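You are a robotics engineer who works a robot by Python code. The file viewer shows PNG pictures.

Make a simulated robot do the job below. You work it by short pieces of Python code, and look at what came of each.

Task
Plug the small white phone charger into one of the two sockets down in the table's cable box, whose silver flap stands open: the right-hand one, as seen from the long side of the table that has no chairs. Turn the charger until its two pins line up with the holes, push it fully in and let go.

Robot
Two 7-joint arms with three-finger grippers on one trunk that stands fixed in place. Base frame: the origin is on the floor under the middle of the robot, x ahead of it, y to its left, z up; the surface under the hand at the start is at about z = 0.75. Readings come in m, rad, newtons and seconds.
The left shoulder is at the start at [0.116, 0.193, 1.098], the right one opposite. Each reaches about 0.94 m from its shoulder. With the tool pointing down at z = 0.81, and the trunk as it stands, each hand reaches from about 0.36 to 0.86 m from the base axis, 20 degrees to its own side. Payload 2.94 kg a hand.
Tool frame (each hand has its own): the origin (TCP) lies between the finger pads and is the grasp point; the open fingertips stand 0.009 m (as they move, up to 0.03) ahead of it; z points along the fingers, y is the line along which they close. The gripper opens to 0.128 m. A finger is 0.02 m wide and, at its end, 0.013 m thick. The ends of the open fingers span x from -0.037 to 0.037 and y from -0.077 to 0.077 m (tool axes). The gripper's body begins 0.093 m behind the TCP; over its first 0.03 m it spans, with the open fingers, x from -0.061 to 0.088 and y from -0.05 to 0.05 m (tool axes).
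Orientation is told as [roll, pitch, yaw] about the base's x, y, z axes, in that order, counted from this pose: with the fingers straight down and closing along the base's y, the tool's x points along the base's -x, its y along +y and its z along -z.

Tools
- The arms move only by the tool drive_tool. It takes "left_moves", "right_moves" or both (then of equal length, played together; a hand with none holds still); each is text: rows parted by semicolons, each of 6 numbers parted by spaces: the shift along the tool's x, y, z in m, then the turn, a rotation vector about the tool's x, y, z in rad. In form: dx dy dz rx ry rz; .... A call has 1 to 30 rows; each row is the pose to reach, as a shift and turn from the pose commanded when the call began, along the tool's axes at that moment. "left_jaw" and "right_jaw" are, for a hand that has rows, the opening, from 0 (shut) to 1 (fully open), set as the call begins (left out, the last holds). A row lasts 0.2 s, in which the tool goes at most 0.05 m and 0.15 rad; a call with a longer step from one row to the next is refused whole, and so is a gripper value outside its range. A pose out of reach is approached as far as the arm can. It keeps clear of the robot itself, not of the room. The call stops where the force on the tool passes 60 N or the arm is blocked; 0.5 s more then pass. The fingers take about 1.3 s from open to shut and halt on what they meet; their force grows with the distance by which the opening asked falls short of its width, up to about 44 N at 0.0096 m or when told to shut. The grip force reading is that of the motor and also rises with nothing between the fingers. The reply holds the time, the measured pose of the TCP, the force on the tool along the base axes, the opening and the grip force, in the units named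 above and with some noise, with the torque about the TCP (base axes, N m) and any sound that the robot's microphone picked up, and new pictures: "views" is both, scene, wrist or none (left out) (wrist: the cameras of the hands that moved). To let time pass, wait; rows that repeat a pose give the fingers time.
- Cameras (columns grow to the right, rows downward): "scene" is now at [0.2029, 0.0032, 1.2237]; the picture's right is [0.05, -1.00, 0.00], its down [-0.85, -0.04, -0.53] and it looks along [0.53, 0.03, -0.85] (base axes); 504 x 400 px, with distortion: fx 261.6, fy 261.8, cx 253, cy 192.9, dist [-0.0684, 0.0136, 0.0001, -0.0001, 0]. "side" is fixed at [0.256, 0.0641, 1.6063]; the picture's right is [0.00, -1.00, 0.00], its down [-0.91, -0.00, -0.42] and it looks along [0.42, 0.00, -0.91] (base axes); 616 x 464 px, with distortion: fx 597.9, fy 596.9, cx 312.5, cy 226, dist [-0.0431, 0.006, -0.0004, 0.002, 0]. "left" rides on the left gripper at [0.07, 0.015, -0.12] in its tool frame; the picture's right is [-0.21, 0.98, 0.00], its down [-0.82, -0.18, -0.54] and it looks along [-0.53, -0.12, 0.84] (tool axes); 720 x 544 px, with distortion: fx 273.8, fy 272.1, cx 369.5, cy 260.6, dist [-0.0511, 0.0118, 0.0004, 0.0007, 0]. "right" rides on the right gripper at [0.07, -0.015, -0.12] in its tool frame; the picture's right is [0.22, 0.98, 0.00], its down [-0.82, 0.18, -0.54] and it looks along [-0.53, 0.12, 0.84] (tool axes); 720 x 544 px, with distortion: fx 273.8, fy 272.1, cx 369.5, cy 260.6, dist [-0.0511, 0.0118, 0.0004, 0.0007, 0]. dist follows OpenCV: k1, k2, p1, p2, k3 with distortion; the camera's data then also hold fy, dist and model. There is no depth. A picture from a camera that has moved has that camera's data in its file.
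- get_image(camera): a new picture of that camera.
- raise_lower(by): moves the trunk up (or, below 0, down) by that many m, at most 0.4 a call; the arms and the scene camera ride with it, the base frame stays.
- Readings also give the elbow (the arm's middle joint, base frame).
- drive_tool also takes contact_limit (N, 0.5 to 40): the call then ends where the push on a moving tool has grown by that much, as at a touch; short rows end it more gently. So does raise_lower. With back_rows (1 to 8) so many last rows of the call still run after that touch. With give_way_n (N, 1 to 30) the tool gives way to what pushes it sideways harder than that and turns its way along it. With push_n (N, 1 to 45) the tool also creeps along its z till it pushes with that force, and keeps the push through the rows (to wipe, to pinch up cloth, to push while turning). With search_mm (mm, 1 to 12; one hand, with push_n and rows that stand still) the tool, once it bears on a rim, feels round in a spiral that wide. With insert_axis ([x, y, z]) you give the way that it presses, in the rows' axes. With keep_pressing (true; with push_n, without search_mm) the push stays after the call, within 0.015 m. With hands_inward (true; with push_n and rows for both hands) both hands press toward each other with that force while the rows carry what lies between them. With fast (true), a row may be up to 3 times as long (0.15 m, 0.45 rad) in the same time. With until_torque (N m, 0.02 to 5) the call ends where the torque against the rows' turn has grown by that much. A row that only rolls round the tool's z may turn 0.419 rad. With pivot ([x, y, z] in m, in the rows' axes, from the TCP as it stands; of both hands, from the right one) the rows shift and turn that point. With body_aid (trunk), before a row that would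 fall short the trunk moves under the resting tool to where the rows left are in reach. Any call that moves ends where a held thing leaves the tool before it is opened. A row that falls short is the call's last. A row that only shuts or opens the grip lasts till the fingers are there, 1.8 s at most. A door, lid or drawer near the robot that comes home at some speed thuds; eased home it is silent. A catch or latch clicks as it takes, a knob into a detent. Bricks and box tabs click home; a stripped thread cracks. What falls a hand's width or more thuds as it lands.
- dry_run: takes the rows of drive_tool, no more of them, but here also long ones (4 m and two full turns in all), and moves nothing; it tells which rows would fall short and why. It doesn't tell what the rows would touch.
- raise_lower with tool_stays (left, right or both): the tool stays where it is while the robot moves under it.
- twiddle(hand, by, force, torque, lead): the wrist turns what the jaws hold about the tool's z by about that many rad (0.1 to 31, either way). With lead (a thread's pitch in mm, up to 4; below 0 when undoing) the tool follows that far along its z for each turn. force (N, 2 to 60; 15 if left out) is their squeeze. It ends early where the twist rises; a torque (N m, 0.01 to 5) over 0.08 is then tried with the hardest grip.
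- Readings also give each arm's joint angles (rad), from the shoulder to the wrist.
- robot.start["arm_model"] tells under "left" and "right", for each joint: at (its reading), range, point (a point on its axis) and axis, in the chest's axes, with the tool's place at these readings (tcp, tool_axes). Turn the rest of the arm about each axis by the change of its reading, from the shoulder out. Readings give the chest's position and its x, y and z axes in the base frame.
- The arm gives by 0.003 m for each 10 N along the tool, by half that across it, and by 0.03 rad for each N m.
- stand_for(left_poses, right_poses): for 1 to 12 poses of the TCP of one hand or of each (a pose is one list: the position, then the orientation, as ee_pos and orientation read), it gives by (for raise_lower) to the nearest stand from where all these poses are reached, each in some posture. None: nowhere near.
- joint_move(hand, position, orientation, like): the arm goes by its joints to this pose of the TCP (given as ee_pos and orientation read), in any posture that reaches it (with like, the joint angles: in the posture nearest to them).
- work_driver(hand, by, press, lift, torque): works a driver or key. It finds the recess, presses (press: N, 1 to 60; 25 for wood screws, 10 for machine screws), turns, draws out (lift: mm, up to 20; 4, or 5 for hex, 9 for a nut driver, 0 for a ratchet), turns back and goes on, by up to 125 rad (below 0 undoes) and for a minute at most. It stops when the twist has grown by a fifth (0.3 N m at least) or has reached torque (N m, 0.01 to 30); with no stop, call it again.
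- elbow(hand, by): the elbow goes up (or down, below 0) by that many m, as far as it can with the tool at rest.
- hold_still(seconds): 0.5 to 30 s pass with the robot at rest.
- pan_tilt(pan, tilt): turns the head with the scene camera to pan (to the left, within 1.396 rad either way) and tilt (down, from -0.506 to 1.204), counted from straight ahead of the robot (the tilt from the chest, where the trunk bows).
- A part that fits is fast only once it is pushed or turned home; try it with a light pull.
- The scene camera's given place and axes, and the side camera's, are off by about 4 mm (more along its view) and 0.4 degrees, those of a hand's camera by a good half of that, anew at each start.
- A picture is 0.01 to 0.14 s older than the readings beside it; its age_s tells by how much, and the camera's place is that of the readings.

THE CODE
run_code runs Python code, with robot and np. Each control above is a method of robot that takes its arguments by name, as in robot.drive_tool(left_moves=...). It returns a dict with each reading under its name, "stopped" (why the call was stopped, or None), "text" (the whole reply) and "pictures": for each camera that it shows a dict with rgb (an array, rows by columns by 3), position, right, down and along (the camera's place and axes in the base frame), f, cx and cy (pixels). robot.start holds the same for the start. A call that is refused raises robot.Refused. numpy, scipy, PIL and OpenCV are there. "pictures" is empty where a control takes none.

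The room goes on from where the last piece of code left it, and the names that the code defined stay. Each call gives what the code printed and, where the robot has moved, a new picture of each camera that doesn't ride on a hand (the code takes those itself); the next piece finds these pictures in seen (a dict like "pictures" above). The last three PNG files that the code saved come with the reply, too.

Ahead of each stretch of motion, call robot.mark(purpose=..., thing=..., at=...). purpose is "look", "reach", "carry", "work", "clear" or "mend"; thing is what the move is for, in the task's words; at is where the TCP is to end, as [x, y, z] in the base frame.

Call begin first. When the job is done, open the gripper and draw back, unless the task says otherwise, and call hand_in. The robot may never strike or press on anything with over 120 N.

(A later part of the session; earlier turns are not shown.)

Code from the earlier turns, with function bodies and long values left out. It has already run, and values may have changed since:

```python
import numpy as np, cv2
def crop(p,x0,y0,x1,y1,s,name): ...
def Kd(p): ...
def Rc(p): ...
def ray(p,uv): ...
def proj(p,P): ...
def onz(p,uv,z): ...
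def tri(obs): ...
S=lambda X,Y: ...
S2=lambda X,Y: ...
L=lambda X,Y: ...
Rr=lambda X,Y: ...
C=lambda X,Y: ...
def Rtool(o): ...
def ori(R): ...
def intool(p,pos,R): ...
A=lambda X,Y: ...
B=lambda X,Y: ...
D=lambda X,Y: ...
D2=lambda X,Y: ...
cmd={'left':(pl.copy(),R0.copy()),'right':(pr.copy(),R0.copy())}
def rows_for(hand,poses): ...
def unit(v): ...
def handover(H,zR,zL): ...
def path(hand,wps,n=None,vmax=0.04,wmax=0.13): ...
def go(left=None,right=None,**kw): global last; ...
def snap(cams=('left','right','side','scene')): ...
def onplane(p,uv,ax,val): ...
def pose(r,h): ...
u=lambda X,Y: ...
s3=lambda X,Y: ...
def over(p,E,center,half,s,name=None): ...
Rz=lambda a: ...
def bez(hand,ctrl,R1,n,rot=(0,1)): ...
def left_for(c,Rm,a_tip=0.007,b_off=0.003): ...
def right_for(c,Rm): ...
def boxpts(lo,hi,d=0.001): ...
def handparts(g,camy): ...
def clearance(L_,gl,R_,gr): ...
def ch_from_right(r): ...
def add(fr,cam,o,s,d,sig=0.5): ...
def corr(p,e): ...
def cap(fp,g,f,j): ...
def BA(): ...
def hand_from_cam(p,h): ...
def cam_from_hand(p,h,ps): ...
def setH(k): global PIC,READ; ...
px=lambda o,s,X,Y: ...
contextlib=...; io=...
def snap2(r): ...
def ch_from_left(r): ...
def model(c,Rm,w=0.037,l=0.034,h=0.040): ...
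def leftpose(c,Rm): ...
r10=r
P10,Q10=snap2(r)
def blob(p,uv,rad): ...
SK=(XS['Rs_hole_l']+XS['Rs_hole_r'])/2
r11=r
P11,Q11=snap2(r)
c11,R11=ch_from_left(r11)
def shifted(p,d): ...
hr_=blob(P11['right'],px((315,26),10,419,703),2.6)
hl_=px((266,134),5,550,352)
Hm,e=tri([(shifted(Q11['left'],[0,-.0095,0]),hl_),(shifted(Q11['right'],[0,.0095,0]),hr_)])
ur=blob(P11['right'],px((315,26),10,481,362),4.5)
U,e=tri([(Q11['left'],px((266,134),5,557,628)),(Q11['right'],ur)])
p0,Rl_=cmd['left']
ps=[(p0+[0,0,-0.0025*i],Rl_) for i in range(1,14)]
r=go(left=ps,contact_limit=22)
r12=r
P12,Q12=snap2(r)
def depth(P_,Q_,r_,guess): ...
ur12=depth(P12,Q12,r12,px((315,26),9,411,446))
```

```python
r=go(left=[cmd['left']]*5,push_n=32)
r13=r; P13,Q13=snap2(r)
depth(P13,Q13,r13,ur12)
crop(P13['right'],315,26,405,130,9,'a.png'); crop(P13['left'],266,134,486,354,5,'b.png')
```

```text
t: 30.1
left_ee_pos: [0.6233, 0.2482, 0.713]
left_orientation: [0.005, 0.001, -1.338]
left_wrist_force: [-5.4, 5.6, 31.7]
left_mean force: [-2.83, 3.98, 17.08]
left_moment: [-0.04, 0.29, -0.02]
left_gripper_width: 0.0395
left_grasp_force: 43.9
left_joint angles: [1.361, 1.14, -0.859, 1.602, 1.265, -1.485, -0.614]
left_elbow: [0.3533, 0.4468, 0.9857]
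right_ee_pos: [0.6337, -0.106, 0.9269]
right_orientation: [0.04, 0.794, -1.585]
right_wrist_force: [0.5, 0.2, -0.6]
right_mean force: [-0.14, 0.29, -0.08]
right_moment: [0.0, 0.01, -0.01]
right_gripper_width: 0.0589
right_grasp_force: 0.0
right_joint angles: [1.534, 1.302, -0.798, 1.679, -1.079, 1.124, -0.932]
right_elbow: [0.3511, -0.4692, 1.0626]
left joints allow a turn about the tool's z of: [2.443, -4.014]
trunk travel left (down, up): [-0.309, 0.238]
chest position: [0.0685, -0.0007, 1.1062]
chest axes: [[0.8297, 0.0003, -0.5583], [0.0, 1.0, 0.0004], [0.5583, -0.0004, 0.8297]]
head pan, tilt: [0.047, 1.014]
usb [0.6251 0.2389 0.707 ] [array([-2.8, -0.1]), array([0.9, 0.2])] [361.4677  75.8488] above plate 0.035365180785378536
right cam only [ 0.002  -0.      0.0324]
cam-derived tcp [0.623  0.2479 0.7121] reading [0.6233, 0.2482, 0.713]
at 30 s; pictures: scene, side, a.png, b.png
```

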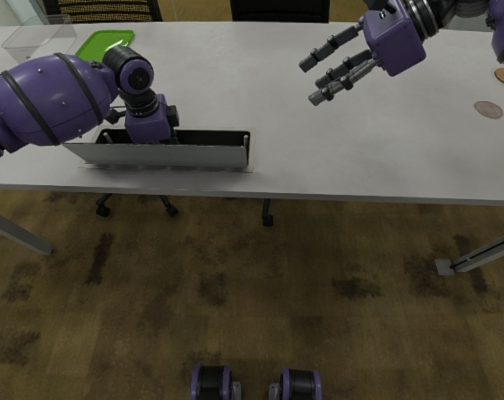

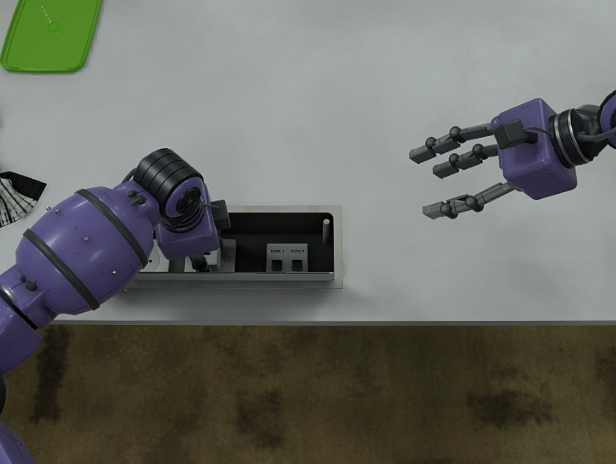

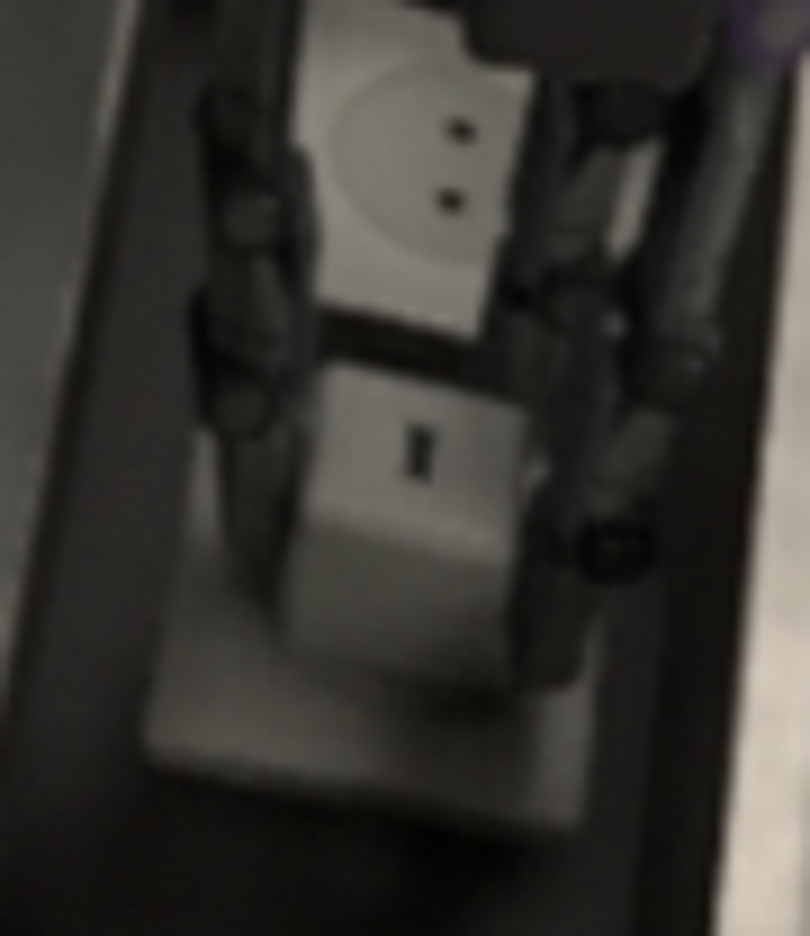

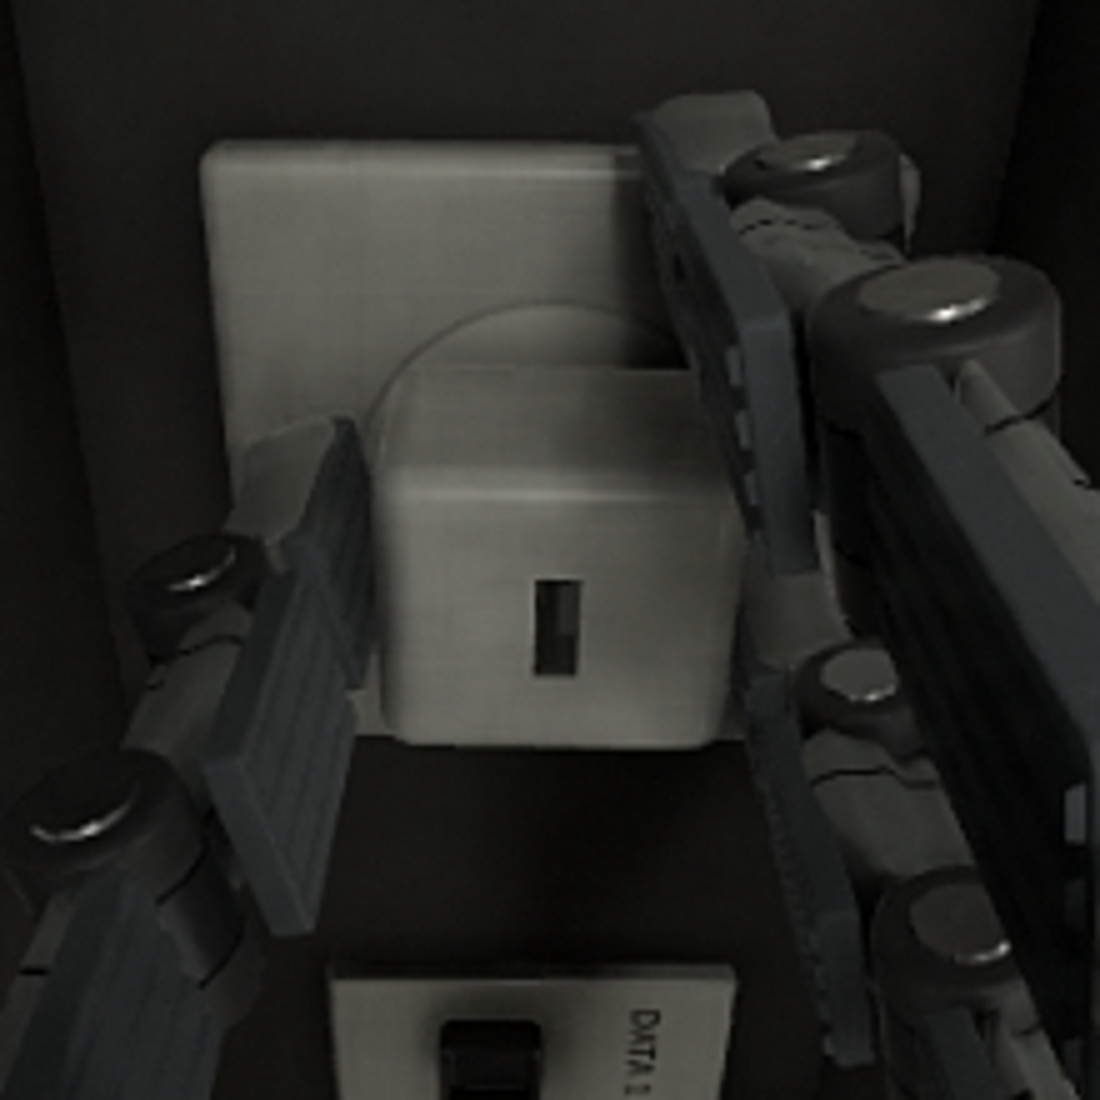

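```python
robot.mark(purpose='clear',thing='phone charger',at=[0.623,0.25,0.92])
def rel(d,n,**kw):
    p0,R_=cmd['left']; return go(left=[(p0+np.array(d)*(i+1)/n,R_) for i in range(n)],**kw)
with contextlib.redirect_stdout(io.StringIO()): r=rel([0,0,0.0025],1)
print(r['left_ee_pos'],r['left_wrist_force'])
fz=r['left_wrist_force'][2]
if fz>6:
    r=rel([0,0,(fz-2)*0.0003],2)
```

```text
[0.622, 0.2485, 0.7124] [-8.4, 5.2, 26.6]
t: 31.1
left_ee_pos: [0.622, 0.2485, 0.7124]
left_orientation: [0.003, -0.001, -1.338]
left_wrist_force: [-3.9, 3.6, 10.4]
left_moment: [-0.07, 0.01, -0.02]
left_gripper_width: 0.0395
left_grasp_force: 44.1
left_joint angles: [1.36, 1.141, -0.857, 1.607, 1.267, -1.487, -0.611]
left_elbow: [0.3531, 0.4496, 0.9862]
right_ee_pos: [0.6365, -0.1057, 0.9265]
right_orientation: [0.04, 0.794, -1.585]
right_wrist_force: [0.4, -0.9, 0.1]
right_moment: [0.01, 0.03, 0.01]
right_gripper_width: 0.0589
right_grasp_force: 0.1
right_joint angles: [1.536, 1.302, -0.798, 1.679, -1.077, 1.124, -0.932]
right_elbow: [0.3511, -0.4692, 1.0626]
left joints allow a turn about the tool's z of: [2.443, -4.014]
trunk travel left (down, up): [-0.309, 0.238]
chest position: [0.0694, 0.0004, 1.1061]
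chest axes: [[0.8288, 0.0, -0.5596], [0.0, 1.0, 0.0001], [0.5596, -0.0001, 0.8288]]
head pan, tilt: [0.047, 1.014]
at 31 s; pictures: scene, side
```

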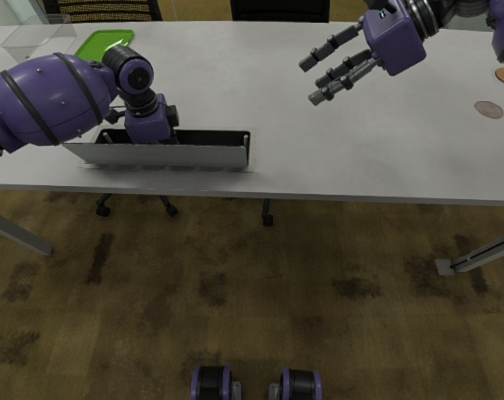

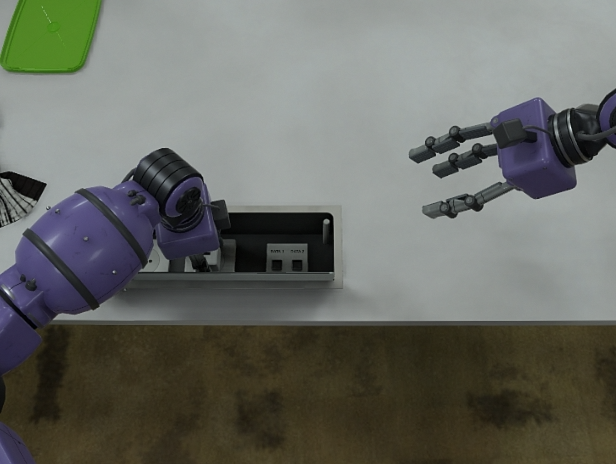

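```python
p0,R_=cmd['left']
r=go(left=[(p0+[0,0,0.003],R_)]*4,left_jaw=0.365)
Pt=snap(('left',)); crop(Pt['left'],266,134,486,354,5,'c.png')
if r['left_gripper_width']>0.045 and np.linalg.norm(r['left_wrist_force'])<3.5:
    cmd['left']=(np.array(r['left_ee_pos']),R_)
    up=cmd['left'][0]+[0,0,0.21]
    robot.mark(purpose='clear',thing='phone charger',at=list(up))
    r=go(left=bez('left',[up],R_,14))
    r14=r; P14,Q14=snap2(r)
    crop(P14['right'],300,26,420,160,7,'a.png'); crop(P14['left'],220,0,540,260,4,'b.png'); crop(P14['side'],60,180,360,310,4,'c.png')
```

```text
t: 32.1
left_ee_pos: [0.6222, 0.2481, 0.7085]
left_orientation: [0.003, 0.001, -1.338]
left_wrist_force: [0.2, 0.6, -1.0]
left_mean force: [-0.02, 0.09, 0.07]
left_moment: [0.01, -0.02, -0.02]
left_gripper_width: 0.0465
left_grasp_force: 0.1
left_joint angles: [1.356, 1.138, -0.859, 1.609, 1.262, -1.482, -0.607]
left_elbow: [0.3524, 0.4449, 0.9894]
right_ee_pos: [0.637, -0.1038, 0.9265]
right_orientation: [0.038, 0.794, -1.587]
right_wrist_force: [-0.5, 0.3, -0.3]
right_mean force: [-0.42, 0.13, -0.12]
right_moment: [-0.01, 0.0, -0.01]
right_gripper_width: 0.0589
right_grasp_force: 0.2
right_joint angles: [1.536, 1.304, -0.798, 1.679, -1.077, 1.124, -0.932]
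right_elbow: [0.3511, -0.4692, 1.0626]
left joints allow a turn about the tool's z of: [2.443, -4.014]
trunk travel left (down, up): [-0.309, 0.238]
chest position: [0.0708, 0.0, 1.1055]
chest axes: [[0.8281, 0.0, -0.5606], [0.0, 1.0, 0.0], [0.5606, 0.0, 0.8281]]
head pan, tilt: [0.047, 1.014]
left max step 0.019227110582639706 2.98490607759152e-17
t: 35.3
left_ee_pos: [0.6214, 0.2473, 0.9189]
left_orientation: [0.003, -0.001, -1.338]
left_wrist_force: [-0.4, 0.3, 1.0]
left_moment: [-0.01, -0.02, -0.03]
left_gripper_width: 0.0465
left_grasp_force: 0.0
left_joint angles: [1.611, 1.253, -0.698, 1.703, 1.492, -1.838, -0.552]
left_elbow: [0.3697, 0.4559, 1.0676]
right_ee_pos: [0.6369, -0.1039, 0.9264]
right_orientation: [0.038, 0.794, -1.587]
right_wrist_force: [0.4, 0.2, 0.0]
right_moment: [0.0, 0.0, -0.01]
right_gripper_width: 0.0589
right_grasp_force: 0.1
right_joint angles: [1.536, 1.304, -0.798, 1.681, -1.077, 1.126, -0.93]
right_elbow: [0.3511, -0.4692, 1.0626]
left joints allow a turn about the tool's z of: [2.443, -3.491]
trunk travel left (down, up): [-0.309, 0.238]
chest position: [0.072, -0.0005, 1.1048]
chest axes: [[0.8277, 0.0, -0.5612], [0.0, 1.0, 0.0001], [0.5612, -0.0001, 0.8277]]
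head pan, tilt: [0.047, 1.014]
at 35 s; pictures: scene, side, a.png, b.png, c.png
```

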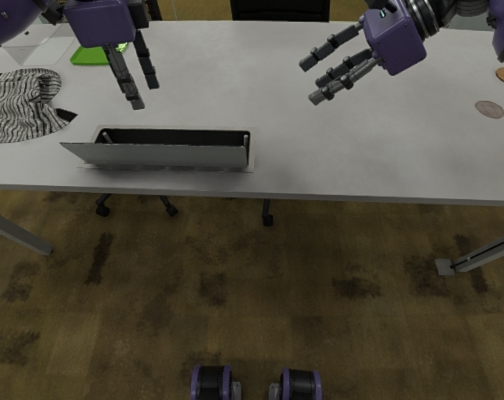

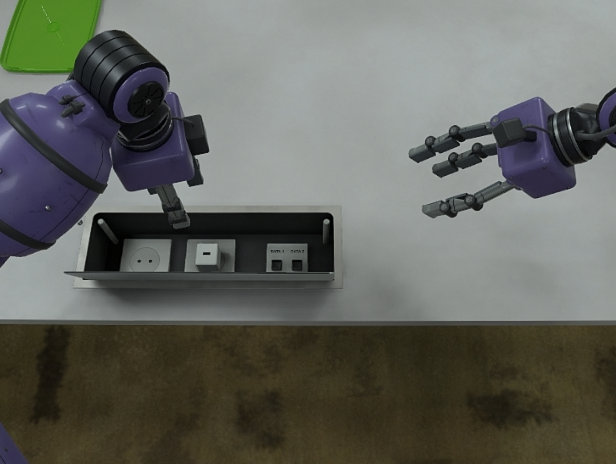

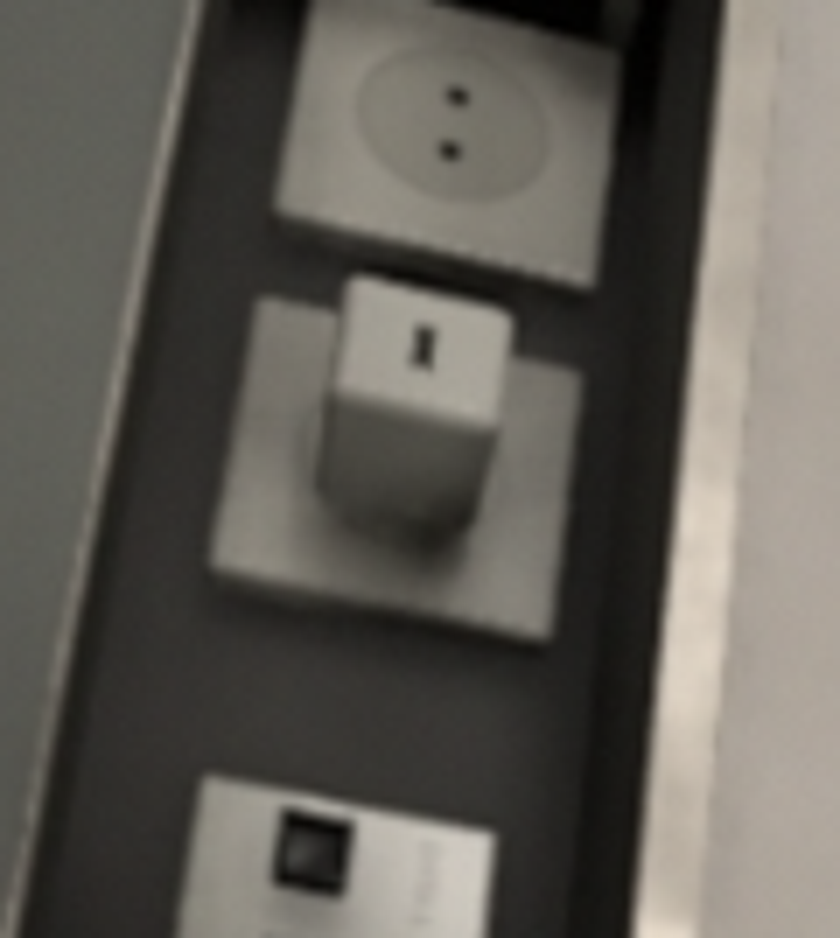

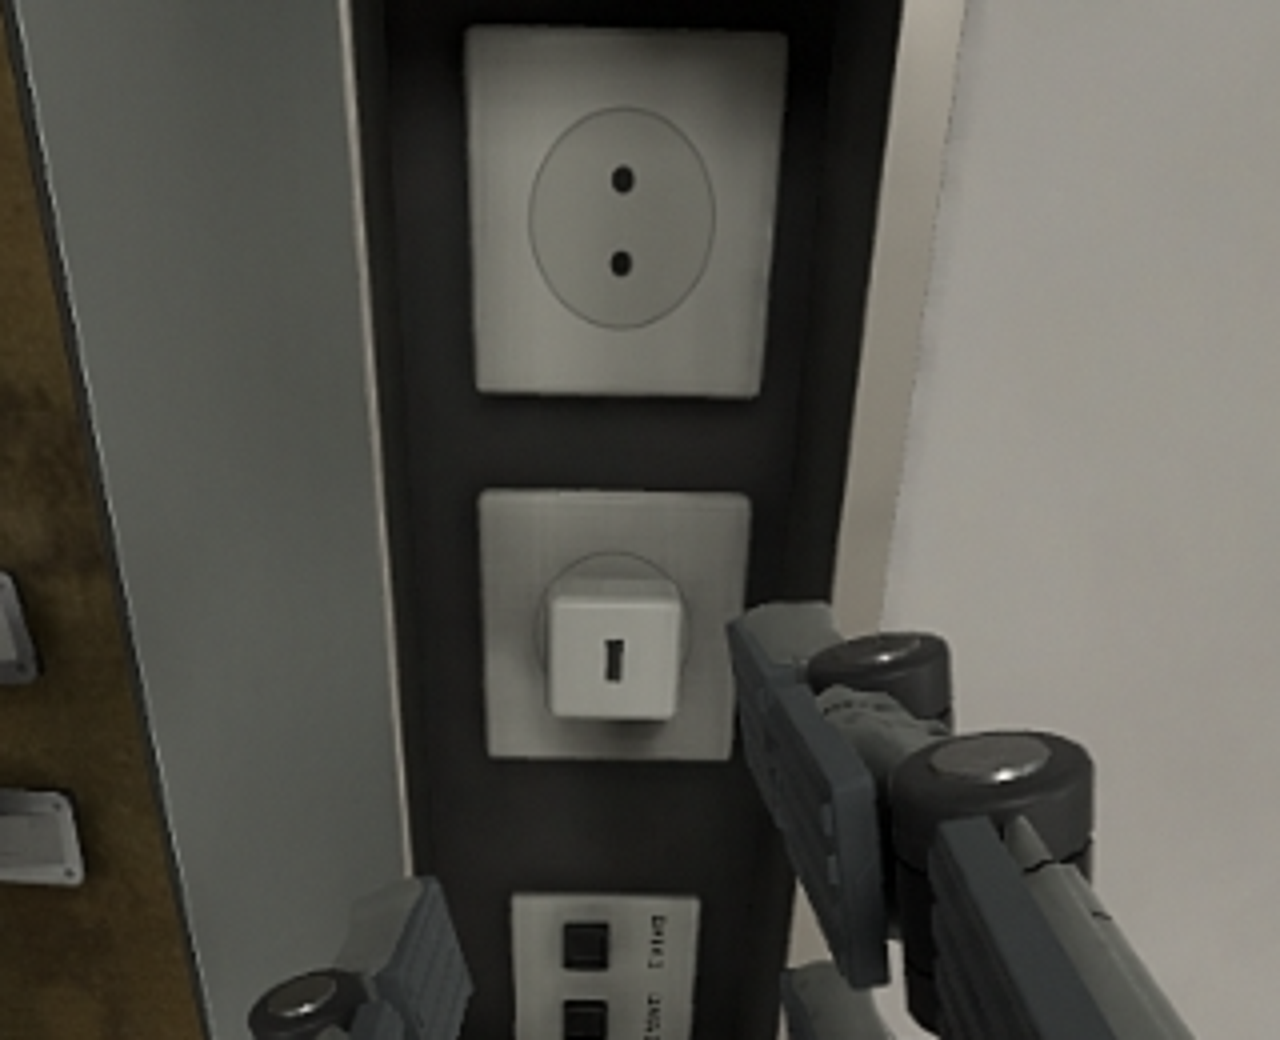

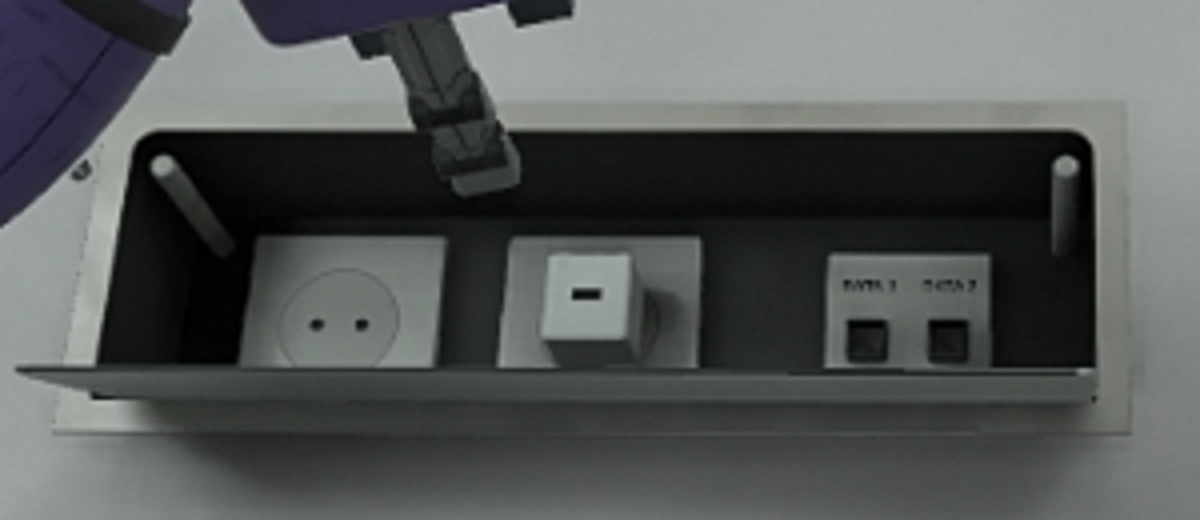

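```python
U,e=tri([(Q14['left'],blob(P14['left'],px((220,0),4,614,661),7)),(Q14['right'],blob(P14['right'],px((300,26),7,423,347),4.5)),(Q14['side'],blob(P14['side'],px((60,180),4,586,294),5.5))])
print(U,e,'relative to socket',U-SK)
```

```text
[0.6243 0.2395 0.7081] [array([0.1, 0.5]), array([-0.1,  0.2]), array([-0.5,  0.1])] relative to socket [-0.0007  0.0005  0.0354]
at 35 s; pictures: none, as the robot has not moved
```

Request:
hand_in()

```text
Handed in.
```

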